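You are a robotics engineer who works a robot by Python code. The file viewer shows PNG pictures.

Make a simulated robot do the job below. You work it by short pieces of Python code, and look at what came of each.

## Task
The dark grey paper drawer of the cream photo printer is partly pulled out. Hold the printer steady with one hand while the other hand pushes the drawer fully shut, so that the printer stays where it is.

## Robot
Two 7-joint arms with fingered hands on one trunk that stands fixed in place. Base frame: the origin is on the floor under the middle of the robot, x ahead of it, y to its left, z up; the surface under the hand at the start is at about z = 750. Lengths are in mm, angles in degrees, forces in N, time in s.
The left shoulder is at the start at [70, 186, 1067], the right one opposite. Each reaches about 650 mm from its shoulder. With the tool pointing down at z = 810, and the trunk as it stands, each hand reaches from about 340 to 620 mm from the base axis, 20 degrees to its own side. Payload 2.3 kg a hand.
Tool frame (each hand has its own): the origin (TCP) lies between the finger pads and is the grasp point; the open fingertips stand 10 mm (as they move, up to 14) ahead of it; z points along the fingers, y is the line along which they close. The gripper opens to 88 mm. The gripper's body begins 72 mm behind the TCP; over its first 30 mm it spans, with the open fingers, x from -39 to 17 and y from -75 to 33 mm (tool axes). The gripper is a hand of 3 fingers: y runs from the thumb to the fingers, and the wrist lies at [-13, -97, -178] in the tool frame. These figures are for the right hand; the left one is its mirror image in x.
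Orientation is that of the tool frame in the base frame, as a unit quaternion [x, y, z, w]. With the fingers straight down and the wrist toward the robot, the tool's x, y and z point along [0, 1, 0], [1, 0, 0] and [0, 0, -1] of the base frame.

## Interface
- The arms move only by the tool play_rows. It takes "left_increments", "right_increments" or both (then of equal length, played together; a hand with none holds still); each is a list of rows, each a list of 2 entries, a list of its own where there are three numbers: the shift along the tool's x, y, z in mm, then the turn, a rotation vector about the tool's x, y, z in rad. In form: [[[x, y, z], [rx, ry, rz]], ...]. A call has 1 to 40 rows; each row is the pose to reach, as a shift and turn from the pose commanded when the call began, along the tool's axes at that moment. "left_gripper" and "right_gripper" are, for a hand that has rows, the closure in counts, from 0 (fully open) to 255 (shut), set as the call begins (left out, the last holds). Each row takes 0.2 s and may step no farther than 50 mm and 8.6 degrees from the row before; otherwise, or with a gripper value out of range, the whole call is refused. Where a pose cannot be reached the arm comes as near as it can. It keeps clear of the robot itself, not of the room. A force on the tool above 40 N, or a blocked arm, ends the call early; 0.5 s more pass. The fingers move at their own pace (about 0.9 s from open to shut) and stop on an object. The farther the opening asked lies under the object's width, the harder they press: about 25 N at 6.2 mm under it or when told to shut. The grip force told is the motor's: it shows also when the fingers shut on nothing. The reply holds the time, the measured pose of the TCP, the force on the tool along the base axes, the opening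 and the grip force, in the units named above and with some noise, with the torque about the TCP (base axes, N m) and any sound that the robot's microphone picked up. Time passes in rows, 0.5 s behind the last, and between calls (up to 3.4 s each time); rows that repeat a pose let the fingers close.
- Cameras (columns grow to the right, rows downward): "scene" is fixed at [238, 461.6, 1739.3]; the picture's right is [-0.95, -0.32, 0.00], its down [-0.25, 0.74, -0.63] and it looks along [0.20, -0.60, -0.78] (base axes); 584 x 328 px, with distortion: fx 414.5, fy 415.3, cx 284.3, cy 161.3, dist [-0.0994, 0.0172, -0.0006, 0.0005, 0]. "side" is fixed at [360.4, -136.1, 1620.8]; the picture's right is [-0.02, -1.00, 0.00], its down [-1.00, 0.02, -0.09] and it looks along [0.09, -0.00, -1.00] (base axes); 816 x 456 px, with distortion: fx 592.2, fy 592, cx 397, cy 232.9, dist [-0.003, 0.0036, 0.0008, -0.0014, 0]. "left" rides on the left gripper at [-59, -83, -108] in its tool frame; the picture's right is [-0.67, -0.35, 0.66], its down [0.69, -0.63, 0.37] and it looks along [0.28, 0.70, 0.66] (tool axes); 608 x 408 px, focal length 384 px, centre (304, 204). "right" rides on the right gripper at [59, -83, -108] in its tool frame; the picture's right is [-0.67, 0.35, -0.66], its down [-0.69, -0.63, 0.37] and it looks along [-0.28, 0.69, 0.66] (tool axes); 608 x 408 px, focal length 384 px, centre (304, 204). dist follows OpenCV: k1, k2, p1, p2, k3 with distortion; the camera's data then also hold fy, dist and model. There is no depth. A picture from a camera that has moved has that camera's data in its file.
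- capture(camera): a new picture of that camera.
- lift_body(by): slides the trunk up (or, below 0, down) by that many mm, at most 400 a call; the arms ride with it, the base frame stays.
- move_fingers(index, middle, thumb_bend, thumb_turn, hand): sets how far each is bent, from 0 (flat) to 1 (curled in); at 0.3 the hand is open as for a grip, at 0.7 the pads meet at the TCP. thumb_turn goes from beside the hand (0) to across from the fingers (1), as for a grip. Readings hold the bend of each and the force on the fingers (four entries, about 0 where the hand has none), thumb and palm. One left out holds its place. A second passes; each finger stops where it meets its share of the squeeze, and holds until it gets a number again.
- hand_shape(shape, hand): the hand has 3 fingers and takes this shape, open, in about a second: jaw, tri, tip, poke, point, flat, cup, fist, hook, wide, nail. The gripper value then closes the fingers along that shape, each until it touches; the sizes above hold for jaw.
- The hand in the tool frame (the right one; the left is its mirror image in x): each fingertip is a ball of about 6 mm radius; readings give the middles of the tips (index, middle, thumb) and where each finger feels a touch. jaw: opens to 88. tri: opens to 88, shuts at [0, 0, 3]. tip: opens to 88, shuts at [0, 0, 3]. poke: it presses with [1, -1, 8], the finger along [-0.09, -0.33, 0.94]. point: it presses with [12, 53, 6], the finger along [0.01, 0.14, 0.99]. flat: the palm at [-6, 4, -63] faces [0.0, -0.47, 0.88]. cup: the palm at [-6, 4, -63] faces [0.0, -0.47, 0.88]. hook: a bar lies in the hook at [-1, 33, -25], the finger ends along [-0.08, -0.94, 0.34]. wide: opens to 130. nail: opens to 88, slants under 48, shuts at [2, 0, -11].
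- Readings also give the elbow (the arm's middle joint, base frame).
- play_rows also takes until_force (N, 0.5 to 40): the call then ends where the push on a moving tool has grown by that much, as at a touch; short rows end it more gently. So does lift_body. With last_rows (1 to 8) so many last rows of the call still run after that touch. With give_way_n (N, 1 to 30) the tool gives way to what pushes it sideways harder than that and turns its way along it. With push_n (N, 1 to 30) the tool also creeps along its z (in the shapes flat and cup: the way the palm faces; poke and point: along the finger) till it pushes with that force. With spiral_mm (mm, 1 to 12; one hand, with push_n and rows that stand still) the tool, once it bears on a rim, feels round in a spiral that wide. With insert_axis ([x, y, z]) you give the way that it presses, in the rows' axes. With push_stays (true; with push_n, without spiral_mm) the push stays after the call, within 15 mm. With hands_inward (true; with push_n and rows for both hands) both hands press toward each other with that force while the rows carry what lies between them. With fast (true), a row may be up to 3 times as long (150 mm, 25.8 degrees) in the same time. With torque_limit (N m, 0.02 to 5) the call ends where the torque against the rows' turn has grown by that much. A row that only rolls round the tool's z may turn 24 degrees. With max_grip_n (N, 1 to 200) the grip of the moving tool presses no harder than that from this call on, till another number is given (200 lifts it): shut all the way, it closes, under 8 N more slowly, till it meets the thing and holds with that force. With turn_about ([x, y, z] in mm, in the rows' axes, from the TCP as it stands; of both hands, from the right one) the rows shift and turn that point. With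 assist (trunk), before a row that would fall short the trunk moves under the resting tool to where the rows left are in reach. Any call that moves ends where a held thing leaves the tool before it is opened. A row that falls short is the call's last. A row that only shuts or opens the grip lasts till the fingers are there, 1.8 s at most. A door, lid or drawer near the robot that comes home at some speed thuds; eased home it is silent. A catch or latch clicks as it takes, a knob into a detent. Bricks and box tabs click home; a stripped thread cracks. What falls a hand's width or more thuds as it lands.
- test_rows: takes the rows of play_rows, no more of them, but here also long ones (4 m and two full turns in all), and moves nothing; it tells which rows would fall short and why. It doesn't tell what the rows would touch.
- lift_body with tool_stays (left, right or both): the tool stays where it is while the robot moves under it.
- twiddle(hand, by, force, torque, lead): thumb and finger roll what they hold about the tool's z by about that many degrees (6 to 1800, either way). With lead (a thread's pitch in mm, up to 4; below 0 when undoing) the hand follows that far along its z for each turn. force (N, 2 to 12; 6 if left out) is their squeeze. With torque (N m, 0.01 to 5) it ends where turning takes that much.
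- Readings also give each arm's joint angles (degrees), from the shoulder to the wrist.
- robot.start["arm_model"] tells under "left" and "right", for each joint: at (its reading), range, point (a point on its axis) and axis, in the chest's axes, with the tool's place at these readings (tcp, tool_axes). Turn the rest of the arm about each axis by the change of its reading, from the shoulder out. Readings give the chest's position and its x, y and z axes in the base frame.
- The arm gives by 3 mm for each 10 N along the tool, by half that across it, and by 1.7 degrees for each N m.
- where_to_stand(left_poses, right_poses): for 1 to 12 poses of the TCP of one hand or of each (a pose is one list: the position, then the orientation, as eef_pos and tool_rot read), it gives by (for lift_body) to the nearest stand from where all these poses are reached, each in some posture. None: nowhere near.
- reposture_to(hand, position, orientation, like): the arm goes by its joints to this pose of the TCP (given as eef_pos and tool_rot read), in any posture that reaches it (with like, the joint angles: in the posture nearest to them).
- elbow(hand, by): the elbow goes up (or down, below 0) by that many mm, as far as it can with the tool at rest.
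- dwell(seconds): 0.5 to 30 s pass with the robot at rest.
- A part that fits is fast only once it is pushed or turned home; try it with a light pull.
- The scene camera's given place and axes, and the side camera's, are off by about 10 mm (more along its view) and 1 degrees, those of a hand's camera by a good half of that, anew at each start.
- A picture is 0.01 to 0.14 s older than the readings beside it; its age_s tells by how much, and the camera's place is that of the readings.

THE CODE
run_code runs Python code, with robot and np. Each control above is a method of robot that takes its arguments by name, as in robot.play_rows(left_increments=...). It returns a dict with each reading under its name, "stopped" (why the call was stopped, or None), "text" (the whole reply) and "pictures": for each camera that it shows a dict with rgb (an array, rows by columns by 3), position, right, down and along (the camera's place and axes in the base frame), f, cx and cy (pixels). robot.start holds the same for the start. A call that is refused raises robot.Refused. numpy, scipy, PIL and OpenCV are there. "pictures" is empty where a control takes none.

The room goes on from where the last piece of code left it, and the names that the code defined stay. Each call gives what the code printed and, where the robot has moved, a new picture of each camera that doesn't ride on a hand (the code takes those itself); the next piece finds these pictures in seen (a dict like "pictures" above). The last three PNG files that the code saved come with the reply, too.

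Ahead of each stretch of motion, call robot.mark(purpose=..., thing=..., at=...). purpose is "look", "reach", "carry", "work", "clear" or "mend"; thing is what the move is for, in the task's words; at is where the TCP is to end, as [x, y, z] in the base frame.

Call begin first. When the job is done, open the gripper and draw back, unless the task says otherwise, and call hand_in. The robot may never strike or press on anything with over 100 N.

Request:
begin()

```text
The code runs in /workdir/runs/start0.
time: 0.0
left_eef_pos: [361.8, 52.5, 948.2]
left_tool_rot: [0.707, 0.708, -0.001, -0.001]
left_force: [-0.3, 0.6, 0.3]
left_moment: [-0.06, 0.04, -0.01]
left_grip_width: 87.5
left_grasp_force: 0.0
left_shape: jaw
left_bend: [0.3, 0.3, 0.3, 0.97]
left_finger forces: [0.1, 0.0, 0.1, 0.0, 0.0, 0.1]
left_fingertips: [[-4.9, 49.2, 1.1], [9.8, 49.6, 2.3], [-0.1, -49.7, 1.4]]
left_joint angles: [163.3, -2.1, 34.9, 128.2, 96.1, 26.5, -73.0]
left_elbow: [152.2, 165.2, 1279.1]
right_eef_pos: [346.9, -296.4, 985.5]
right_tool_rot: [0.707, 0.707, -0.001, 0.0]
right_force: [-0.5, -0.4, 1.0]
right_moment: [-0.04, -0.01, 0.0]
right_grip_width: 87.6
right_grasp_force: 0.0
right_shape: jaw
right_bend: [0.3, 0.3, 0.3, 0.97]
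right_finger forces: [0.1, 0.0, 0.0, 0.1, 0.1, 0.1]
right_fingertips: [[5.1, 48.2, 1.7], [-8.1, 49.7, 2.7], [0.4, -49.5, 0.7]]
right_joint angles: [163.1, -11.3, -46.3, 128.1, -103.5, 43.2, 83.2]
right_elbow: [152.9, -155.6, 1280.1]
trunk travel left (down, up): [-625.0, 215.0]
chest position: [4.3, -0.8, 1066.4]
chest axes: [[1.0, 0.0002, -0.0034], [-0.0002, 1.0, 0.0011], [0.0034, -0.0011, 1.0]]
at 0 s; pictures: scene, side
```

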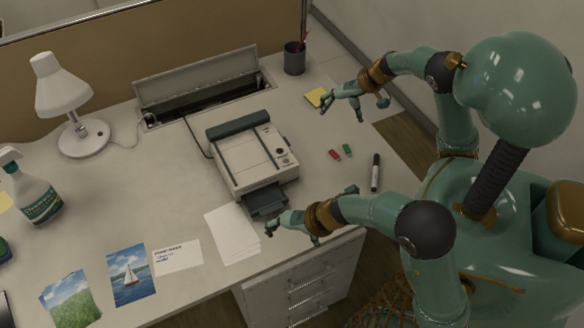

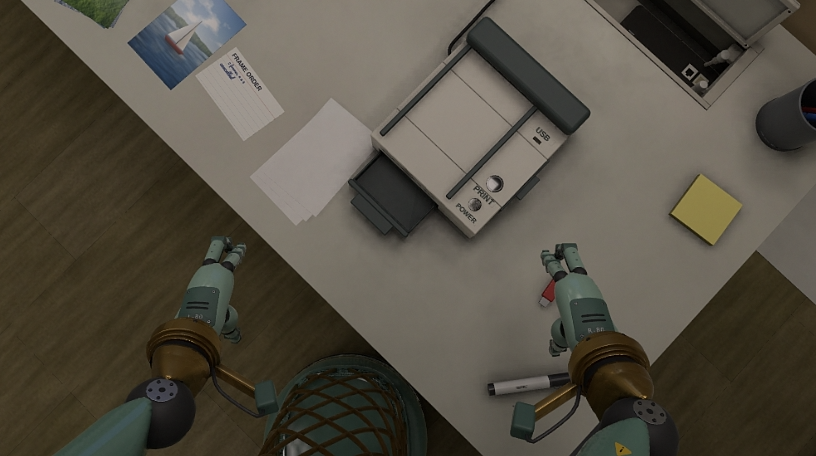

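```python
from PIL import Image
import cv2, json
S=robot.start
print(S.keys())
for k,p in S['pictures'].items():
    print(k,{a:(b if a!='rgb' else b.shape) for a,b in p.items()})
def crop(p,box,s,name):
    im=Image.fromarray(np.asarray(p['rgb']).astype(np.uint8)).crop(box)
    im=im.resize((im.width*s,im.height*s),Image.BICUBIC); im.save(name)
crop(S['pictures']['side'],(320,0,620,260),4,'side.png')
crop(S['pictures']['scene'],(180,90,340,250),6,'scene.png')
L=robot.capture(camera='left');R=robot.capture(camera='right')
print(L.keys())
Image.fromarray(np.hstack([L['pictures']['left']['rgb'],R['pictures']['right']['rgb']])).save('hands.png')
print(S['arm_model'])
```

```text
dict_keys(['stopped', 'text', 'time', 'left_eef_pos', 'left_tool_rot', 'left_force', 'left_moment', 'left_grip_width', 'left_grasp_force', 'left_shape', 'left_bend', 'left_finger forces', 'left_fingertips', 'left_joint angles', 'left_elbow', 'right_eef_pos', 'right_tool_rot', 'right_force', 'right_moment', 'right_grip_width', 'right_grasp_force', 'right_shape', 'right_bend', 'right_finger forces', 'right_fingertips', 'right_joint angles', 'right_elbow', 'trunk travel left (down, up)', 'chest position', 'chest axes', 'pictures', 'arm_model'])
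scene {'position': array([ 238. ,  461.6, 1739.3]), 'right': array([-0.9481, -0.3179,  0.    ]), 'down': array([-0.2468,  0.7361, -0.6303]), 'along': array([ 0.2004, -0.5976, -0.7764]), 'f': 414.5, 'cx': 284.3, 'cy': 161.3, 'fy': 415.3, 'dist': array([-0.0994,  0.0172, -0.0006,  0.0005,  0.    ]), 'model': 'radial', 'age_s': 0.017, 'rgb': (328, 584, 3)}
right {'position': array([ 264.7, -235.8, 1092.5]), 'right': array([ 0.3497, -0.67  ,  0.6549]), 'down': array([-0.6288, -0.686 , -0.366 ]), 'along': array([ 0.6945, -0.2838, -0.6611]), 'f': 383.5, 'cx': 304.0, 'cy': 204.0, 'age_s': 0.022, 'rgb': (408, 608, 3)}
left {'position': array([ 279.4,   -6.1, 1055.6]), 'right': array([-0.3484, -0.6703, -0.6552]), 'down': array([-0.6312,  0.6845, -0.3646]), 'along': array([ 0.6929,  0.2865, -0.6617]), 'f': 383.5, 'cx': 304.0, 'cy': 204.0, 'age_s': 0.042, 'rgb': (408, 608, 3)}
side {'position': array([ 360.4, -136.1, 1620.8]), 'right': array([-0.0222, -0.9998,  0.    ]), 'down': array([-0.9956,  0.0221, -0.0914]), 'along': array([ 0.0914, -0.002 , -0.9958]), 'f': 592.2, 'cx': 397.0, 'cy': 232.9, 'fy': 592.0, 'dist': array([-0.003 ,  0.0036,  0.0008, -0.0014,  0.    ]), 'model': 'radial', 'age_s': 0.041, 'rgb': (456, 816, 3)}
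dict_keys(['stopped', 'text', 'taken', 'pictures'])
{'left': {'at': [163.35, -2.07, 34.85, 128.16, 96.14, 26.54, -72.99], 'range': [[-66.0, 170.0], [-23.0, 147.0], [-147.0, 147.0], [2.0, 144.0], [-164.0, 164.0], [-115.0, 115.0], [-172.0, 172.0]], 'point': [[66.4, 133.3, -0.2], [66.4, 187.1, -0.3], [85.8, 184.7, 65.5], [149.2, 165.9, 213.2], [195.1, 128.2, 173.6], [258.2, 66.8, 60.1], [291.6, 66.8, 16.4]], 'axis': [[0.0, -1.0, 0.0011], [-0.959, 0.0003, 0.2834], [-0.2832, 0.0352, -0.9584], [0.5564, 0.82, -0.1343], [-0.4393, 0.4275, 0.7901], [0.7608, -0.2908, 0.5803], [-0.6065, 0.0001, 0.7951]], 'slides': [False, False, False, False, False, False, False], 'tcp': [356.1, 54.1, -117.1], 'tool_axes': [[-0.0014, 1.0, -0.0011], [1.0, 0.0014, 0.0058], [0.0058, -0.0011, -1.0]]}, 'right': {'at': [163.15, -11.3, -46.35, 128.1, -103.52, 43.16, 83.21], 'range': [[-66.0, 170.0], [-23.0, 147.0], [-147.0, 147.0], [2.0, 144.0], [-164.0, 164.0], [-115.0, 115.0], [-172.0, 172.0]], 'point': [[66.4, -131.1, 0.1], [66.4, -184.8, 0.1], [85.7, -171.3, 64.6], [146.9, -156.1, 213.6], [187.6, -208.5, 187.3], [242.0, -306.2, 97.2], [275.4, -306.2, 53.5]], 'axis': [[0.0, -1.0, 0.0011], [0.958, -0.0003, -0.2867], [0.2811, 0.197, 0.9392], [0.6544, 0.6765, -0.3377], [0.3789, -0.6799, -0.6278], [0.7892, -0.1169, 0.6029], [0.607, -0.0007, -0.7947]], 'slides': [False, False, False, False, False, False, False], 'tcp': [340.0, -293.7, -80.0], 'tool_axes': [[-0.0006, 1.0, -0.0014], [1.0, 0.0006, 0.0065], [0.0065, -0.0014, -1.0]]}}
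at 0 s; pictures: side.png, scene.png, hands.png
```

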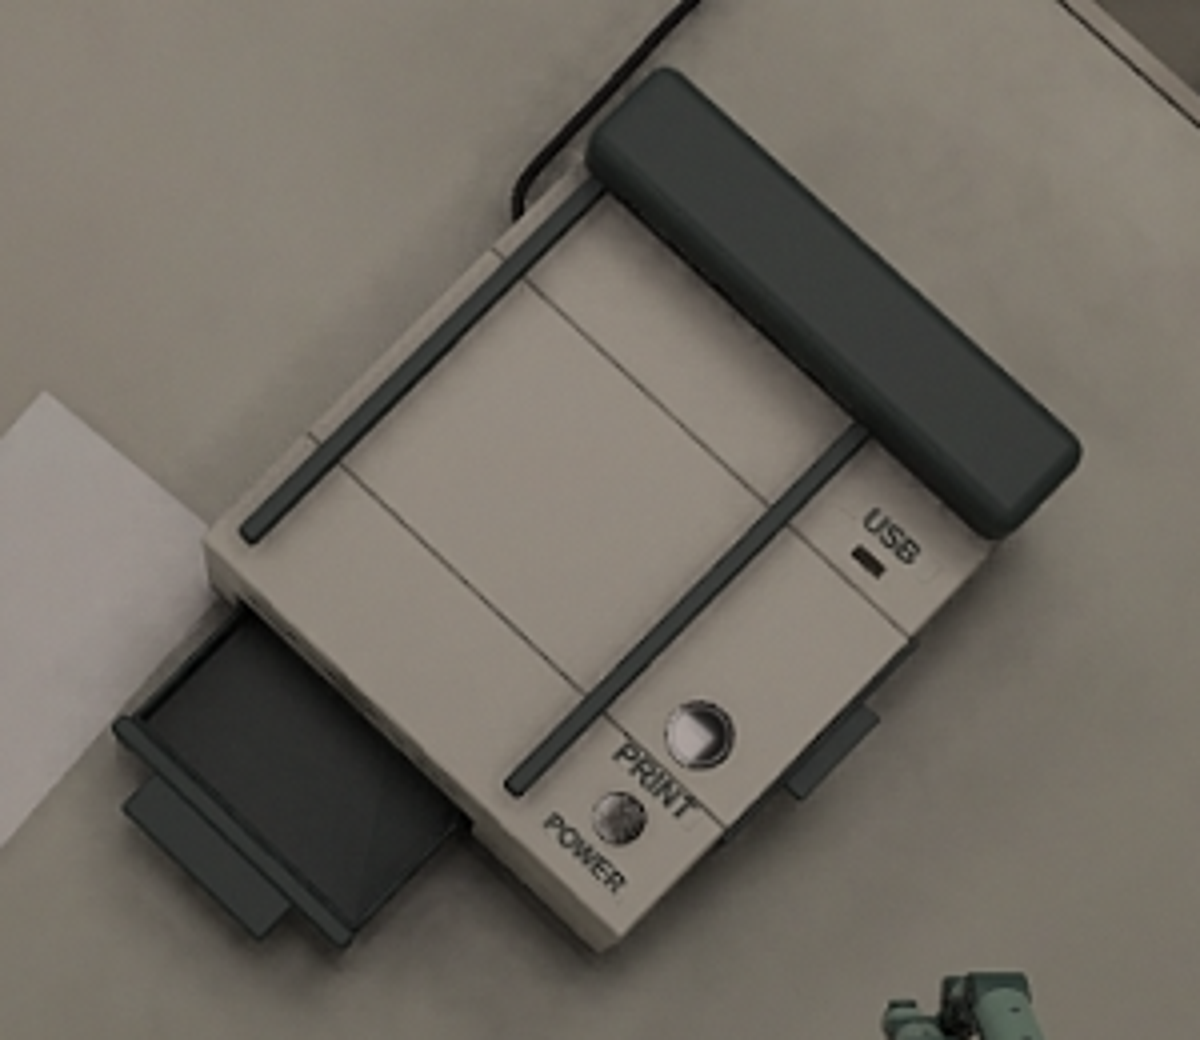

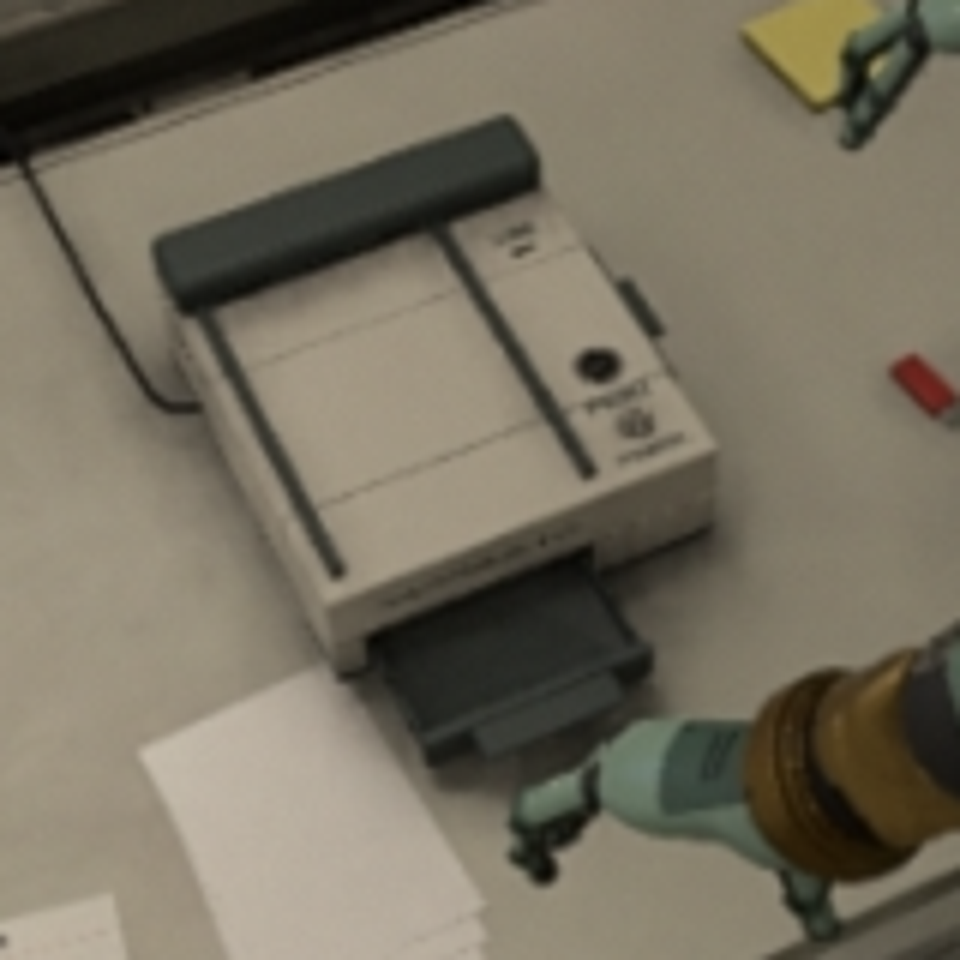

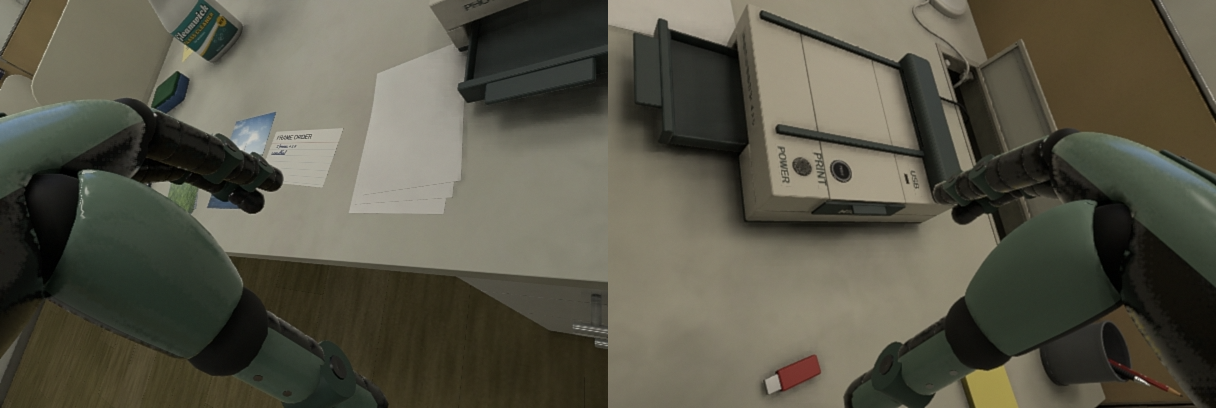

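```python
PL=L['pictures']['left'];PR=R['pictures']['right']
crop(PR,(0,0,380,250),4,'r.png')
crop(PL,(330,0,608,230),4,'l.png')
```

```text
at 0 s; pictures: r.png, l.png
```

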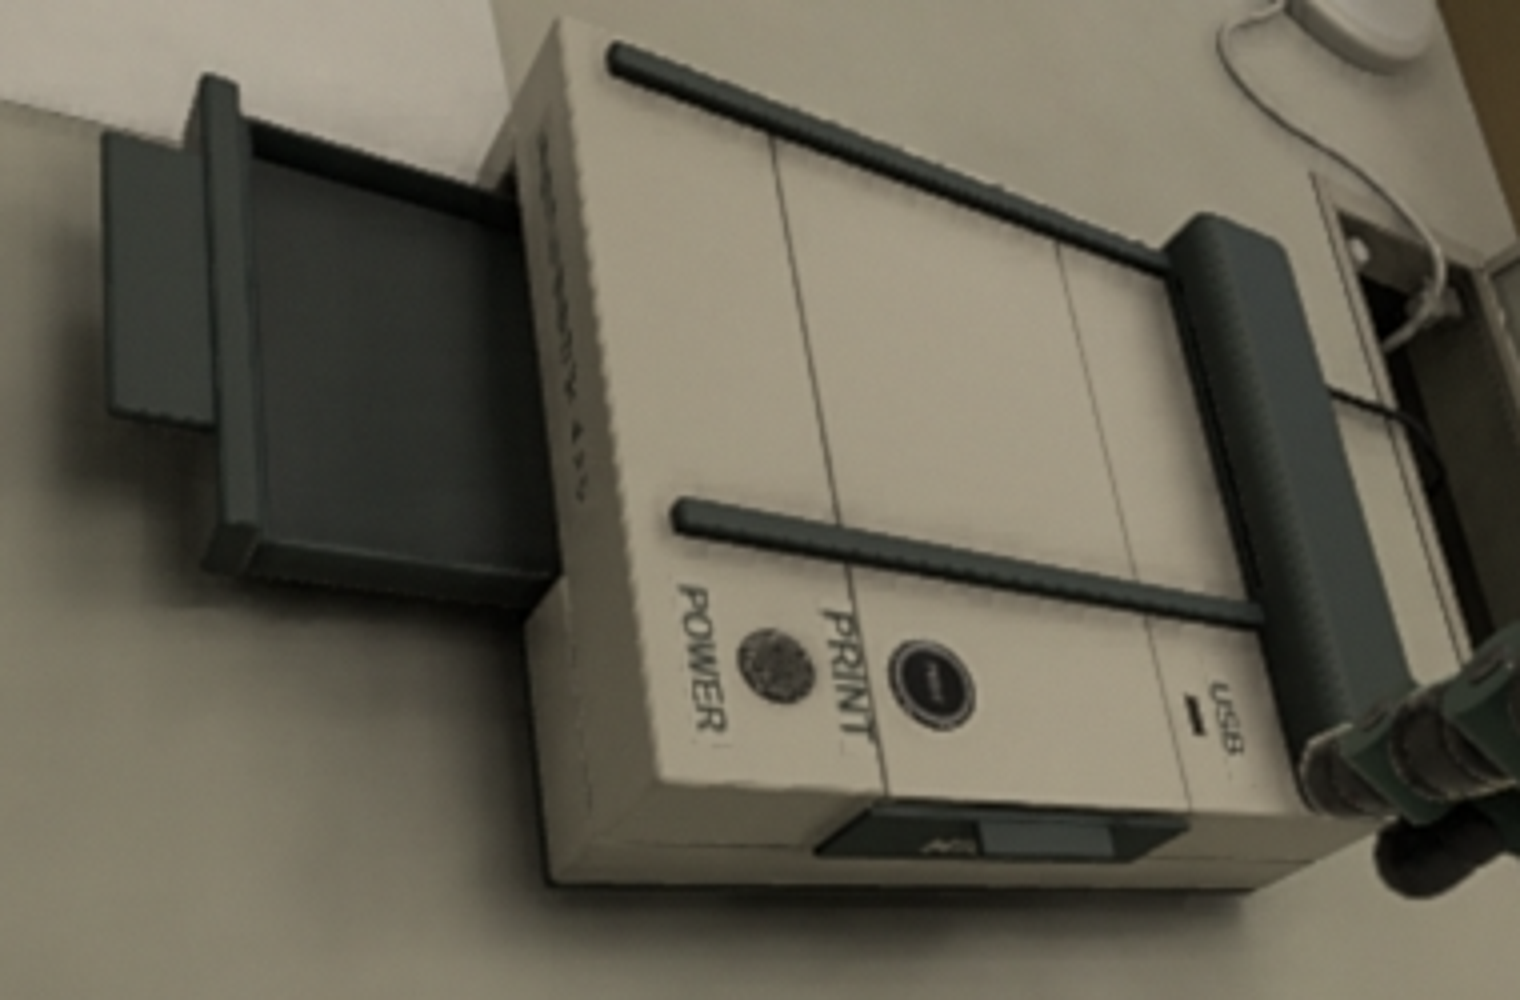

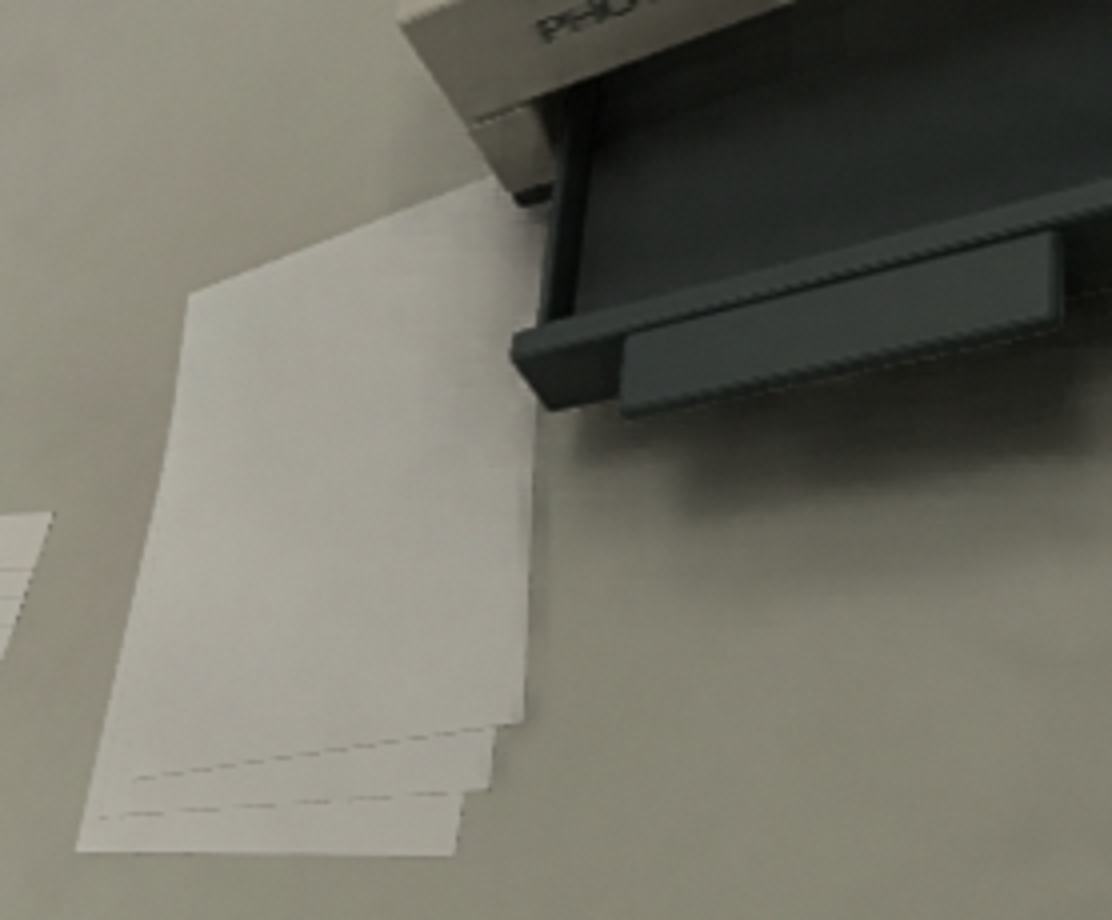

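```python
from scipy.spatial.transform import Rotation as Rot
from scipy.optimize import least_squares
np.set_printoptions(precision=1,suppress=True)
cams={'side':S['pictures']['side'],'scene':S['pictures']['scene'],'r':PR,'l':PL}
def proj(p,X,d=np.zeros(6)):
    M=np.array([p['right'],p['down'],p['along']],float)
    M=M@Rot.from_rotvec(d[3:]).as_matrix().T
    c=M@(np.asarray(X,float)-p['position']-d[:3])
    x,y=c[0]/c[2],c[1]/c[2]
    if 'dist' in p:
        k1,k2,p1,p2,k3=p['dist'];r2=x*x+y*y;g=1+k1*r2+k2*r2**2+k3*r2**3
        x,y=x*g+2*p1*x*y+p2*(r2+2*x*x),y*g+p1*(r2+2*y*y)+2*p2*x*y
    return np.array([p['cx']+p['f']*x,p['cy']+p.get('fy',p['f'])*y])
off={'side':(320,0,4),'scene':(180,90,6),'r':(0,0,4),'l':(330,0,4)}
raw={'side':dict(TFL=(205,540),TFR=(620,936),railL=(249,535),railR=(513,788),power=(620,818),prnt=(700,735),usb=(868,561),dL=(120,722),dR=(345,940),tabL=(123,805),tabR=(260,938),paper=(45,392),s1=(724,829),s2=(912,640),barFL=(590,150),barBL=(668,72),barBR=(1076,450),BFR=(598,953)),
'scene':dict(TFL=(330,610),TFR=(717,450),railL=(338,573),railR=(587,472),power=(636,424),prnt=(598,365),usb=(523,250),dL=(428,745),dR=(648,652),tabL=(490,757),tabR=(625,698),paper=(140,751),barBL=(157,243),barBR=(510,118),barFL=(180,285),BFR=(712,525)),
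'r':dict(TFL=(560,17),TFR=(660,778),railL=(615,55),railR=(680,512),power=(777,665),prnt=(932,685),usb=(1195,715),dL=(220,78),dR=(240,525),tabL=(105,135),tabR=(110,408),s1=(888,795),s2=(1190,812),barFL=(1203,215),barBL=(1275,238),BFR=(556,880)),
'l':dict(TFL=(398,18),paper=(189,295),dL=(515,345),tabL=(620,408),tabR=(1058,315))}
obs=[(c,n,np.array([off[c][0]+u/off[c][2],off[c][1]+v/off[c][2]])) for c in raw for n,(u,v) in raw[c].items()]
# extra paper corners
obs+=[('side','p2',np.array([250.5,177.])),('l','p2',np.array([330+77/4,851/4])),('scene','p2',np.array([224.5,266.]))]
names=sorted({o[1] for o in obs}); cn=list(cams)
def res(v):
    D=v[:24].reshape(4,6);X=v[24:].reshape(-1,3);r=[]
    for c,n,uv in obs: r+=list((proj(cams[c],X[names.index(n)],D[cn.index(c)])-uv)/0.7)
    for i,c in enumerate(cn):
        k=1 if i<2 else 0.55
        r+=list(D[i,:3]/(7*k))+list(D[i,3:]/np.radians(0.7*k))
    g=lambda n:X[names.index(n)]
    for a,b in [('TFL','TFR'),('TFR','s1'),('s1','s2'),('usb','s2'),('dL','dR'),('tabL','tabR'),('paper','p2'),('railL','railR')]:
        r.append((g(a)[2]-g(b)[2])/0.7)
    return np.array(r)
v0=np.r_[np.zeros(24),np.tile([520,-200,800.],len(names))]
sol=least_squares(res,v0,loss='soft_l1',x_scale=np.r_[np.tile([1,1,1,.002,.002,.002],4),np.ones(3*len(names))])
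D=dict(zip(cn,sol.x[:24].reshape(4,6)));P=dict(zip(names,sol.x[24:].reshape(-1,3)))
for c in D: print(c,D[c][:3],np.degrees(D[c][3:]))
for n in P: print(n,P[n],[ (c,np.round(proj(cams[c],P[n],D[c])-uv,1)) for c,m,uv in obs if m==n])
```

```text
side [1.  3.5 3.1] [-0.2 -0.4  0.7]
scene [ 2.9 -1.5 -1.3] [ 0.2 -0.2  0.2]
r [-6.2  0.6  4.8] [0.2 0.1 0.1]
l [ 2.6 -1.1 -8.1] [ 0.3  0.1 -0.1]
BFR [ 438.3 -242.1  763.2] [('side', array([ 0.2, -0.3])), ('scene', array([ 0.3, -0.2])), ('r', array([-0.2, -0. ]))]
TFL [ 577.5 -101.5  822.2] [('side', array([ 0. , -0.2])), ('scene', array([-0.5, -1. ])), ('r', array([-0.3, -0.3])), ('l', array([ 0.3, -0. ]))]
TFR [ 438.2 -241.5  822.3] [('side', array([-0.3,  0.1])), ('scene', array([-0.1, -0.1])), ('r', array([0.1, 0.1]))]
barBL [ 733.6 -260.1  846.1] [('side', array([-1.5,  0. ])), ('scene', array([ 0. , -0.1])), ('r', array([0.5, 0.4]))]
barBR [ 599.3 -396.6  846.4] [('side', array([0. , 0.1])), ('scene', array([-0.3, -0.1]))]
barFL [ 706.6 -237.2  846.1] [('side', array([ 1.8, -0.4])), ('scene', array([1.1, 0.4])), ('r', array([-0.6, -0.4]))]
dL [521.  -69.  785.3] [('side', array([-0.1, -0.2])), ('scene', array([-0.9, -0.7])), ('r', array([-0.4,  0.5])), ('l', array([-0.,  0.]))]
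dR [ 441.1 -149.3  785. ] [('side', array([0.2, 0.2])), ('scene', array([ 0. , -0.8])), ('r', array([-0.1, -0.3]))]
p2 [533.5  81.4 752.7] [('side', array([-0.,  0.])), ('l', array([-0.2, -0.3])), ('scene', array([0.8, 0.4]))]
paper [653.6 -39.4 752.9] [('side', array([0.4, 0. ])), ('scene', array([-0.2, -0.1])), ('l', array([-0.1,  0.3]))]
power [ 478.4 -242.3  824.2] [('side', array([-0.2,  0.1])), ('scene', array([-0.1,  0.1])), ('r', array([0.1, 0.1]))]
prnt [ 507.1 -270.8  823.3] [('side', array([-0. ,  0.1])), ('scene', array([0. , 0.4])), ('r', array([ 0.1, -0. ]))]
railL [ 577.7 -116.5  826.4] [('side', array([-0.2,  0. ])), ('scene', array([ 0.1, -0.1])), ('r', array([0.1, 0.1]))]
railR [ 488.9 -205.6  826.4] [('side', array([-0.3,  0. ])), ('scene', array([0.4, 0.4])), ('r', array([0.3, 0.1]))]
s1 [ 474.7 -278.9  822.4] [('side', array([0.4, 0. ])), ('r', array([-0.2, -0.2]))]
s2 [ 540.  -344.6  822.5] [('side', array([-0.4, -0. ])), ('r', array([0.2, 0.2]))]
tabL [490.4 -70.4 784.1] [('side', array([0.2, 0.3])), ('scene', array([-0.4,  0.2])), ('r', array([ 0.2, -0.7])), ('l', array([0.4, 0.1]))]
tabR [ 441.8 -118.8  784.3] [('side', array([-0. ,  0.4])), ('scene', array([0.1, 0.4])), ('r', array([0.1, 0.3])), ('l', array([-0.3, -0.1]))]
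usb [ 568.  -331.   822.6] [('side', array([ 0.1, -0.1])), ('scene', array([-0. ,  0.4])), ('r', array([-0.1,  0.1]))]
at 0 s; pictures: none, as the robot has not moved
```

```python
O=np.array([438.2,-241.5,0]);U=np.array([1,-1,0])/2**.5;W=np.array([1,1,0])/2**.5;Z=np.array([0,0,1.])
pf=lambda u,w,z:O+u*U+w*W+z*Z
tp=lambda X:np.array([(X-O)@U,(X-O)@W,X[2]])
for n in P: print(n,tp(P[n]))
def ori(head,tilt):
    h=np.radians(head);t=np.radians(tilt);f=np.array([np.cos(h),np.sin(h),0])
    y=np.cos(t)*f+np.sin(t)*Z; z=np.sin(t)*f-np.cos(t)*Z
    return Rot.from_matrix(np.array([np.cross(y,z),y,z]).T)
def rows(p0,R0,poses):
    return [[R0.inv().apply(p-p0).tolist(),(R0.inv()*Rr).as_rotvec().tolist()] for p,Rr in poses]
def path(p0,R0,p1,R1,n,c=None,turn_by=1.0):
    out=[];rv=(R0.inv()*R1).as_rotvec();c=(p0+p1)/2 if c is None else c
    sm=lambda t:0.5-0.5*np.cos(np.pi*min(t,1))
    for i in range(1,n+1):
        s=sm(i/n);out.append(((1-s)**2*p0+2*s*(1-s)*c+s*s*p1,R0*Rot.from_rotvec(rv*sm(i/n/turn_by))))
    return out
cur={h:(np.array(S[h+'_eef_pos']),Rot.from_quat(S[h+'_tool_rot'])) for h in('left','right')}
pR=pf(95,120,843);RR=ori(0,0)
pL=pf(-116,124,775);RL=ori(-45,30)
print(pR,pL)
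n=14
pathR=path(*cur['right'],pR,RR,n,c=pR+np.array([-50,-15,110]))
pathL=path(*cur['left'],pL,RL,n,c=pL-45*U+60*Z,turn_by=0.9)
rl=rows(*cur['left'],pathL+[(pf(-70,124,772),RL),(pf(-28,124,772),RL)]);rr=rows(*cur['right'],pathR+[(pR-15*Z,RR),(pR-25*Z,RR)])
print(robot.test_rows(left_increments=rl,right_increments=rr)['text'])
```

```text
BFR [  0.5  -0.4 763.2]
TFL [ -0.5 197.4 822.2]
TFR [  0.   -0.  822.3]
barBL [222.  195.8 846.1]
barBR [223.6   4.2 846.4]
barFL [186.7 192.8 846.1]
dL [-63.4 180.5 785.3]
dR [-63.2  67.2 785. ]
p2 [-161.   295.7  752.7]
paper [  9.4 295.3 752.9]
power [ 29.   27.9 824.2]
prnt [ 69.5  28.  823.3]
railL [ 10.2 187.  826.4]
railR [ 10.4  61.2 826.4]
s1 [ 52.3  -0.7 822.4]
s2 [144.9  -0.9 822.5]
tabL [-84.1 157.9 784.1]
tabR [-84.2  89.3 784.3]
usb [155.1  28.5 822.6]
[ 590.2 -223.8  843. ] [443.9 -71.8 775. ]
every row is in reach
left fingertips at the last pose, as now bent (base frame): [[533.0, -168.0, 795.0], [544.0, -159.0, 795.0], [476.0, -103.0, 746.0]]
right fingertips at the last pose, as now bent (base frame): [[638.0, -217.0, 816.0], [639.0, -231.0, 815.0], [539.0, -222.0, 817.0]]
at 0 s; pictures: scene, side
```

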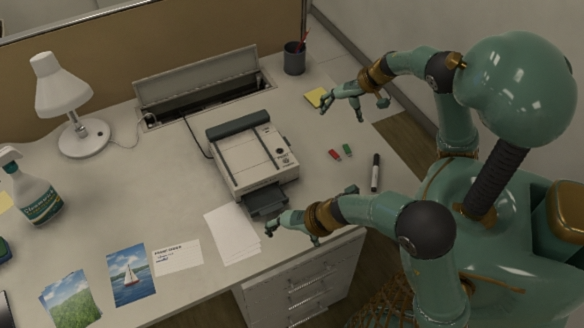

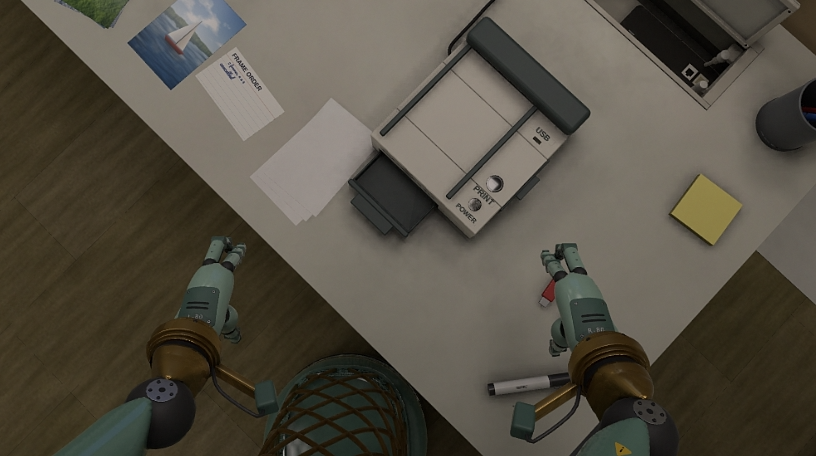

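```python
robot.mark(purpose="reach",thing="photo printer (right hand) and its paper drawer (left hand)",at=pR.tolist())
r=robot.play_rows(left_increments=rows(*cur['left'],pathL),right_increments=rows(*cur['right'],pathR),left_gripper=255)
print(r['text'])
cur={'left':(pL,RL),'right':(pR,RR)}
def hands(name='hands.png'):
    a=robot.capture(camera='left')['pictures']['left'];b=robot.capture(camera='right')['pictures']['right']
    im=Image.fromarray(np.hstack([a['rgb'],b['rgb']]));im.resize((im.width*3//2,im.height*3//2),Image.BICUBIC).save(name);return a,b
A1,B1=hands()
for n in ['tabL','tabR','dL','dR','TFL','TFR']: print(n,proj(A1,P[n])*1.5)
```

```text
time: 4.1
left_eef_pos: [443.3, -70.2, 774.7]
left_tool_rot: [0.892, 0.37, 0.101, 0.239]
left_force: [-0.4, -0.8, -0.5]
left_moment: [0.0, 0.01, 0.0]
left_grip_width: 0.0
left_grasp_force: 24.9
left_shape: jaw
left_bend: [0.72, 0.72, 0.74, 1.0]
left_finger forces: [0.0, 0.0, 0.0, 0.0, 0.0, 0.0]
left_fingertips: [[-4.5, -1.5, 2.3], [6.9, 0.5, 1.5], [1.3, 0.7, -0.1]]
left_joint angles: [93.6, -1.0, 31.2, 91.9, -26.1, 47.6, -29.5]
left_elbow: [298.3, 171.3, 1063.4]
right_eef_pos: [592.2, -222.0, 843.2]
right_tool_rot: [0.707, 0.707, -0.001, -0.001]
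right_force: [-0.3, -0.6, 0.1]
right_moment: [-0.01, 0.02, 0.01]
right_grip_width: 87.7
right_grasp_force: 0.0
right_shape: jaw
right_bend: [0.3, 0.3, 0.3, 0.97]
right_finger forces: [0.1, 0.1, 0.0, 0.0, 0.0, 0.1]
right_fingertips: [[5.1, 48.2, 1.7], [-8.1, 49.7, 2.7], [0.4, -49.5, 0.7]]
right_joint angles: [99.5, -8.4, -43.6, 44.8, -106.2, 35.8, 139.8]
right_elbow: [300.0, -168.0, 1086.6]
left joints allow a turn about the tool's z of: [100.0, -150.0]
right joints allow a turn about the tool's z of: [10.0, -20.0]
trunk travel left (down, up): [-625.0, 215.0]
chest position: [6.7, -1.0, 1067.8]
chest axes: [[1.0, 0.0, -0.0063], [0.0, 1.0, 0.0009], [0.0063, -0.0009, 1.0]]
tabL [371.8 414. ]
tabR [523.1 260.4]
dL [339.4 420.9]
dR [566.6 187.5]
TFL [282.9 321.4]
TFR [602.6 -52. ]
at 4 s; pictures: scene, side, hands.png
```

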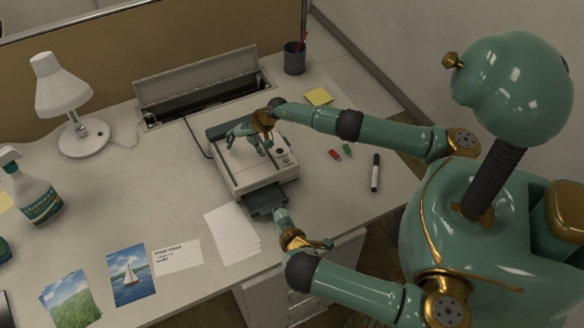

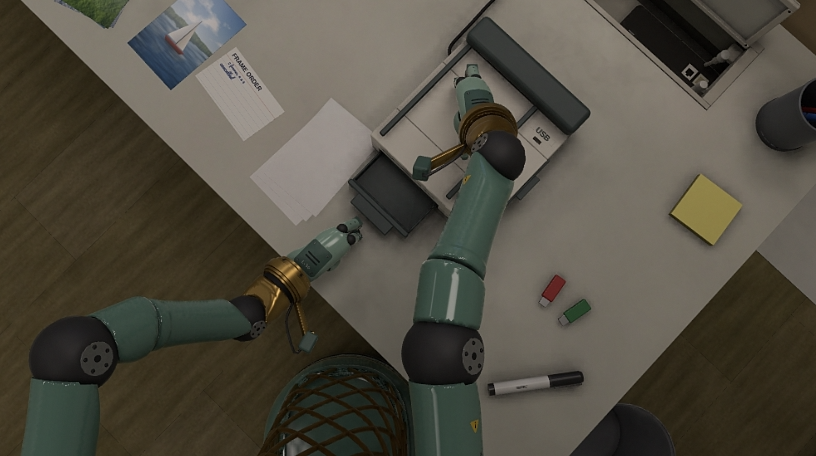

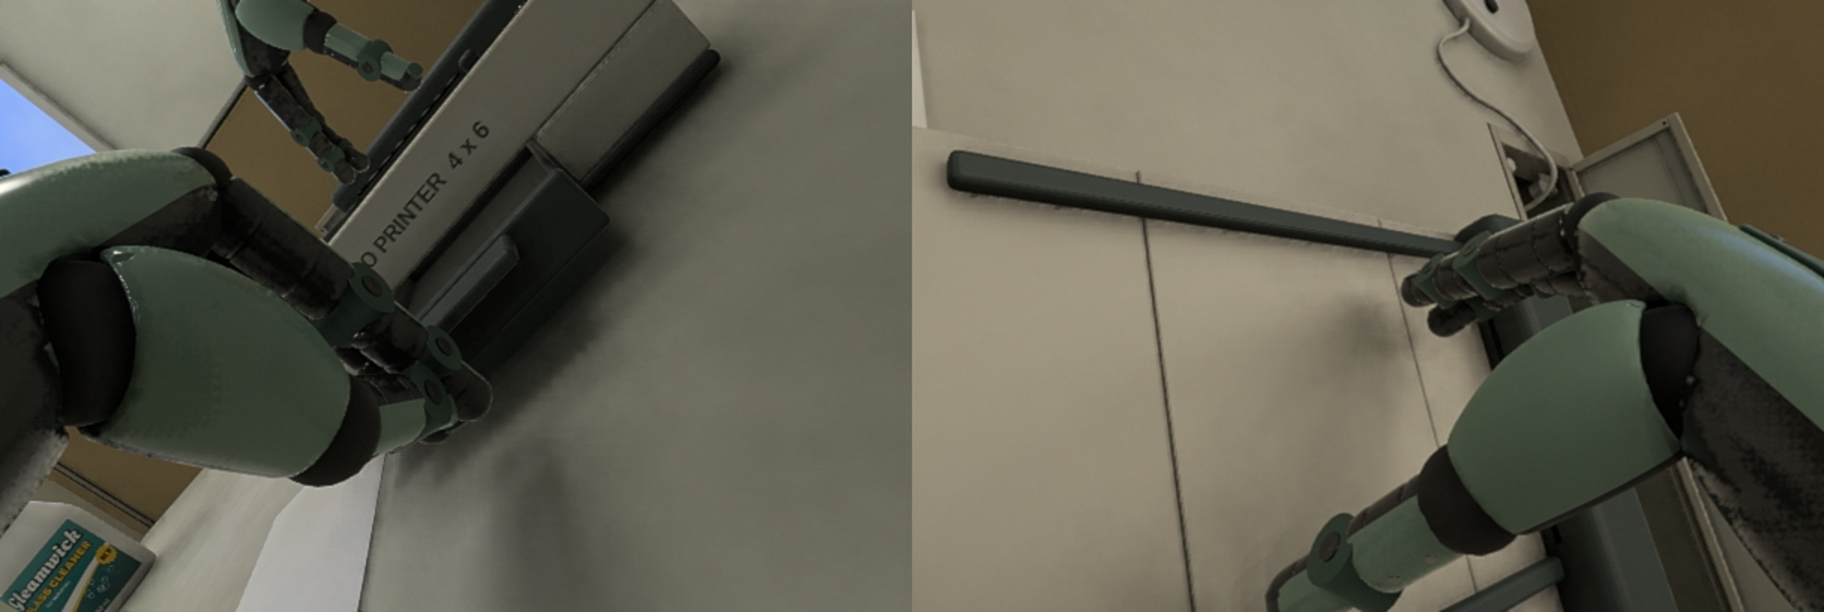

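```python
robot.mark(purpose="work",thing="photo printer: hold it steady",at=(pR-13*Z).tolist())
r=robot.play_rows(right_increments=[[[0,0,0],[0,0,0]]]*8,push_n=20,push_stays=True)
print(r['text'])
A2,B2=hands()
```

```text
time: 6.3
left_eef_pos: [441.1, -69.3, 775.9]
left_tool_rot: [0.892, 0.37, 0.101, 0.24]
left_force: [-0.1, -0.7, 0.3]
left_mean force: [0.15, 0.3, 0.22]
left_moment: [0.02, 0.03, -0.01]
left_grip_width: 0.0
left_grasp_force: 25.0
left_shape: jaw
left_bend: [0.71, 0.72, 0.72, 1.0]
left_finger forces: [0.1, 0.0, 0.0, 0.0, 0.0, 0.0]
left_fingertips: [[-4.5, -1.5, 2.3], [10.0, 0.4, 3.7], [0.9, 3.0, -0.3]]
left_joint angles: [93.0, -1.0, 31.3, 90.2, -26.8, 46.4, -28.7]
left_elbow: [295.3, 168.1, 1059.3]
right_eef_pos: [592.5, -220.7, 828.3]
right_tool_rot: [0.708, 0.706, 0.009, 0.012]
right_force: [-3.6, -0.1, 19.7]
right_mean force: [-1.44, -0.3, 11.96]
right_still pressing with: 20
right_moment: [-0.12, -0.74, -0.07]
right_grip_width: 87.7
right_grasp_force: 0.0
right_shape: jaw
right_bend: [0.3, 0.3, 0.29, 0.97]
right_finger forces: [0.0, 17.1, 0.1, 0.0, 3.0, 0.0]
right_fingertips: [[5.1, 48.2, 1.7], [-8.1, 49.7, 2.7], [0.0, -51.1, 0.9]]
right_touch: [-, [-8.8, 52.8, 9.0], [0.2, -51.0, 5.8]]
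right_joint angles: [94.6, -6.8, -44.1, 39.4, -105.6, 33.0, 141.0]
right_elbow: [299.7, -174.0, 1070.1]
right joints allow a turn about the tool's z of: [10.0, -10.0]
trunk travel left (down, up): [-625.0, 215.0]
chest position: [-1.0, 1.3, 1067.6]
chest axes: [[1.0, -0.0001, 0.0018], [0.0001, 1.0, -0.0012], [-0.0018, 0.0012, 1.0]]
at 7 s; pictures: scene, side, hands.png
```

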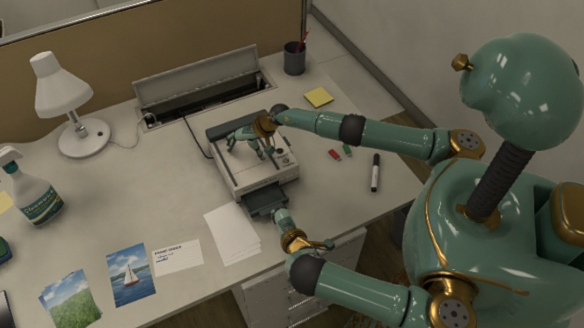

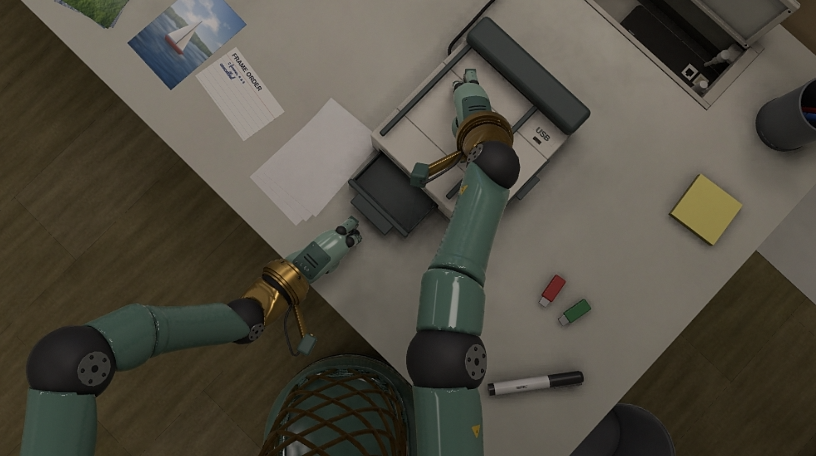

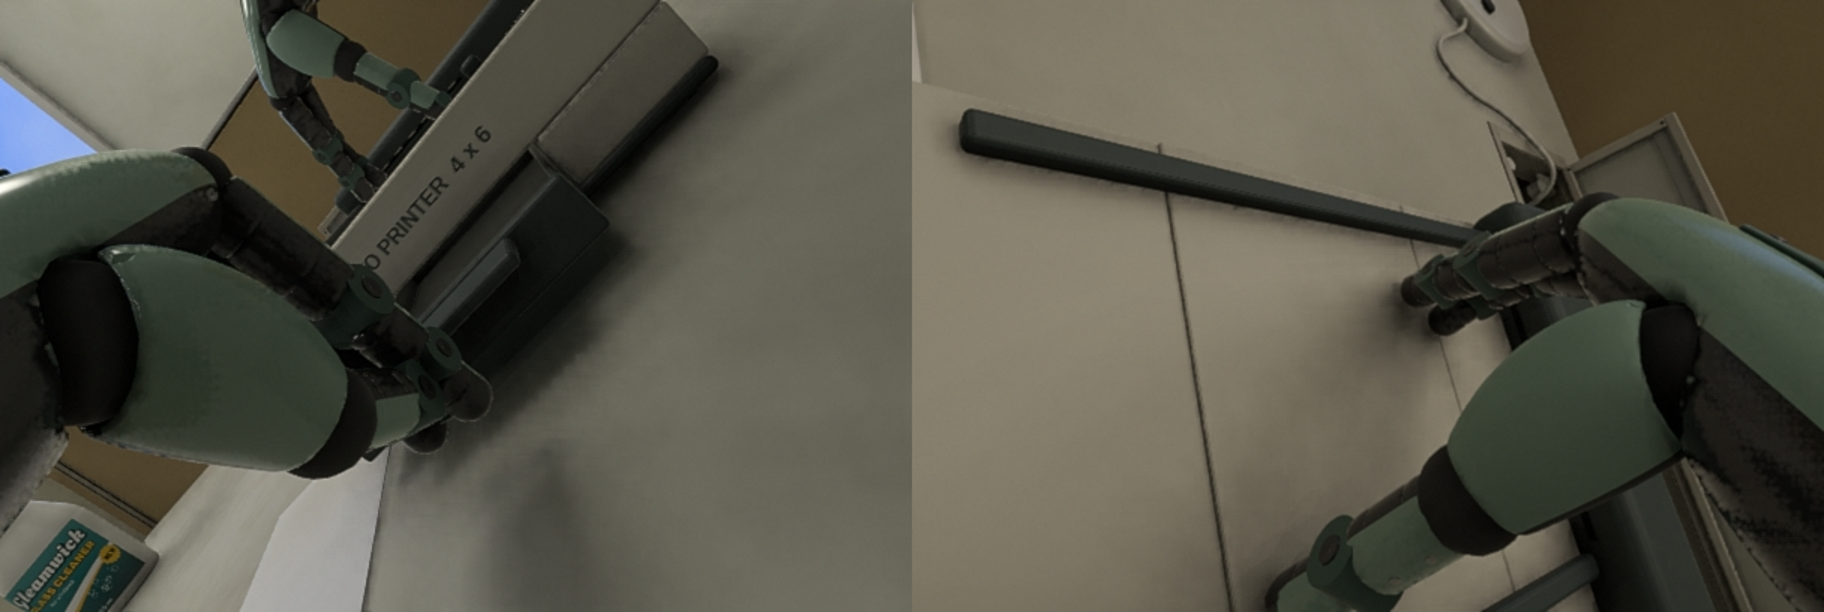

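```python
robot.mark(purpose="work",thing="paper drawer: push it shut",at=pf(-30,124,770).tolist())
poses=[(pf(u,123,np.interp(u,[-116,-101],[775,770])),RL) for u in np.arange(-111,-15,5.)]
r=robot.play_rows(left_increments=rows(pL,RL,poses),until_force=14)
print(r['text']);print(tp(np.array(r['left_eef_pos'])))
A3,B3=hands()
```

```text
time: 11.2
left_eef_pos: [496.8, -128.0, 773.0]
left_tool_rot: [0.891, 0.37, 0.102, 0.242]
left_force: [-5.1, 4.2, 2.5]
left_moment: [-0.04, -0.07, 0.06]
left_grip_width: 0.0
left_grasp_force: 5.3
left_shape: jaw
left_bend: [0.73, 0.75, 0.72, 1.0]
left_finger forces: [0.0, 5.2, 0.0, 0.0, 0.0, 0.0]
left_fingertips: [[-4.8, -5.1, 0.8], [9.3, -5.9, -0.9], [1.8, 5.1, -0.8]]
left_touch: [-, [8.9, 12.5, -3.9], -]
left_joint angles: [82.7, -13.0, 34.8, 54.7, -30.4, 25.5, -20.9]
left_elbow: [287.9, 122.5, 1022.5]
right_eef_pos: [592.0, -220.9, 828.1]
right_tool_rot: [0.708, 0.706, 0.008, 0.013]
right_force: [-0.4, -0.4, 18.8]
right_still pressing with: 20
right_moment: [-0.09, -0.61, -0.03]
right_grip_width: 82.0
right_grasp_force: 0.1
right_shape: jaw
right_bend: [0.3, 0.3, 0.35, 0.97]
right_finger forces: [0.0, 15.2, 0.1, 0.0, 4.2, 0.0]
right_fingertips: [[5.1, 48.2, 1.7], [-9.2, 50.6, 2.6], [0.0, -51.1, 0.9]]
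right_touch: [-, [-7.9, 53.4, 8.6], [1.6, -51.9, 5.8]]
right_joint angles: [94.4, -6.6, -44.1, 39.2, -105.6, 33.1, 141.0]
right_elbow: [300.2, -177.8, 1067.6]
left joints allow a turn about the tool's z of: [0.0, -60.0]
trunk travel left (down, up): [-625.0, 215.0]
chest position: [-2.9, 2.3, 1068.3]
chest axes: [[1.0, -0.0002, 0.0024], [0.0003, 1.0, -0.0019], [-0.0024, 0.0019, 1.0]]
heard: click
stopped in row 19 (left hand): the force on the tool changed by as much as was asked; the commanded pose now lies on the row's line, as far along as the tool got
[-38.8 121.7 773. ]
at 11 s; pictures: scene, side, hands.png
```

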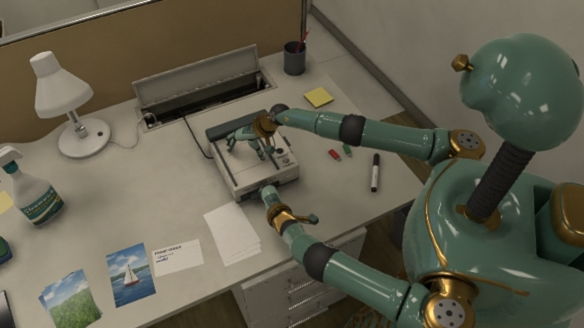

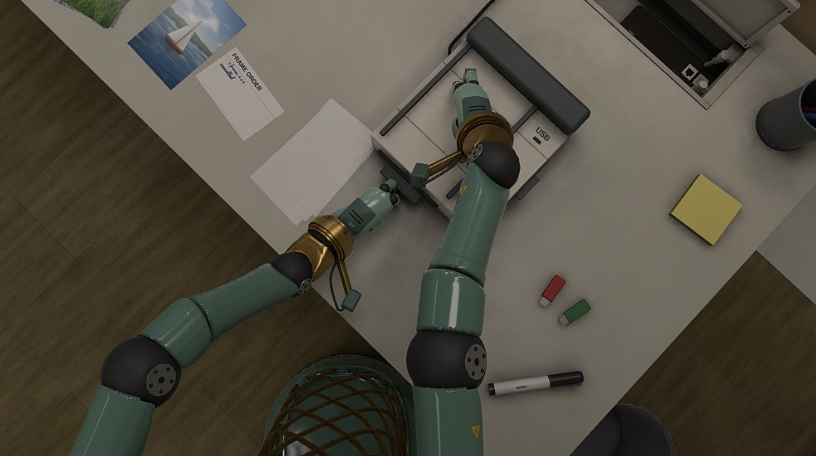

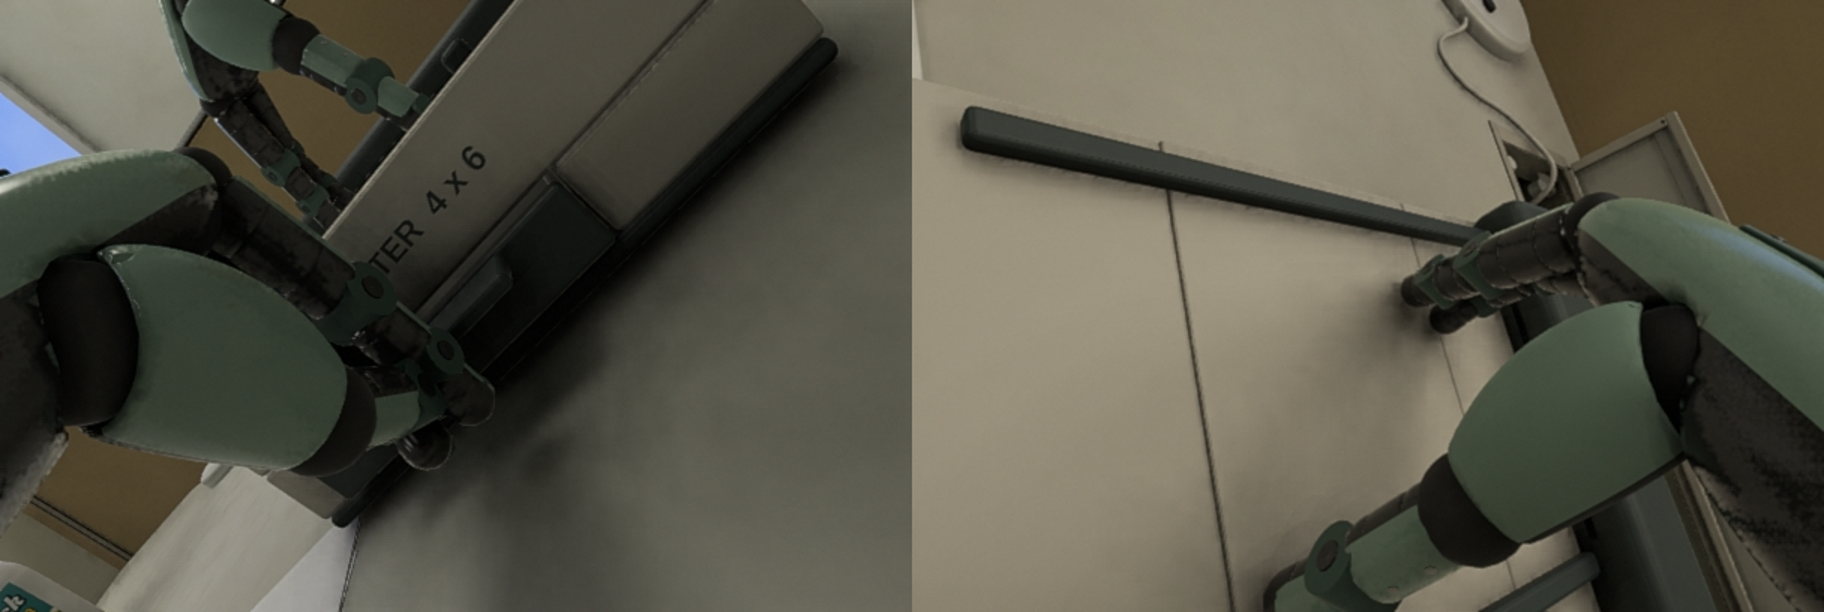

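```python
crop(seen['side'],(320,0,620,260),4,'side.png')
crop(A3,(200,60,460,360),4,'l.png')
crop(A2,(200,60,460,360),4,'l0.png')
```

```text
at 11 s; pictures: side.png, l.png, l0.png
```

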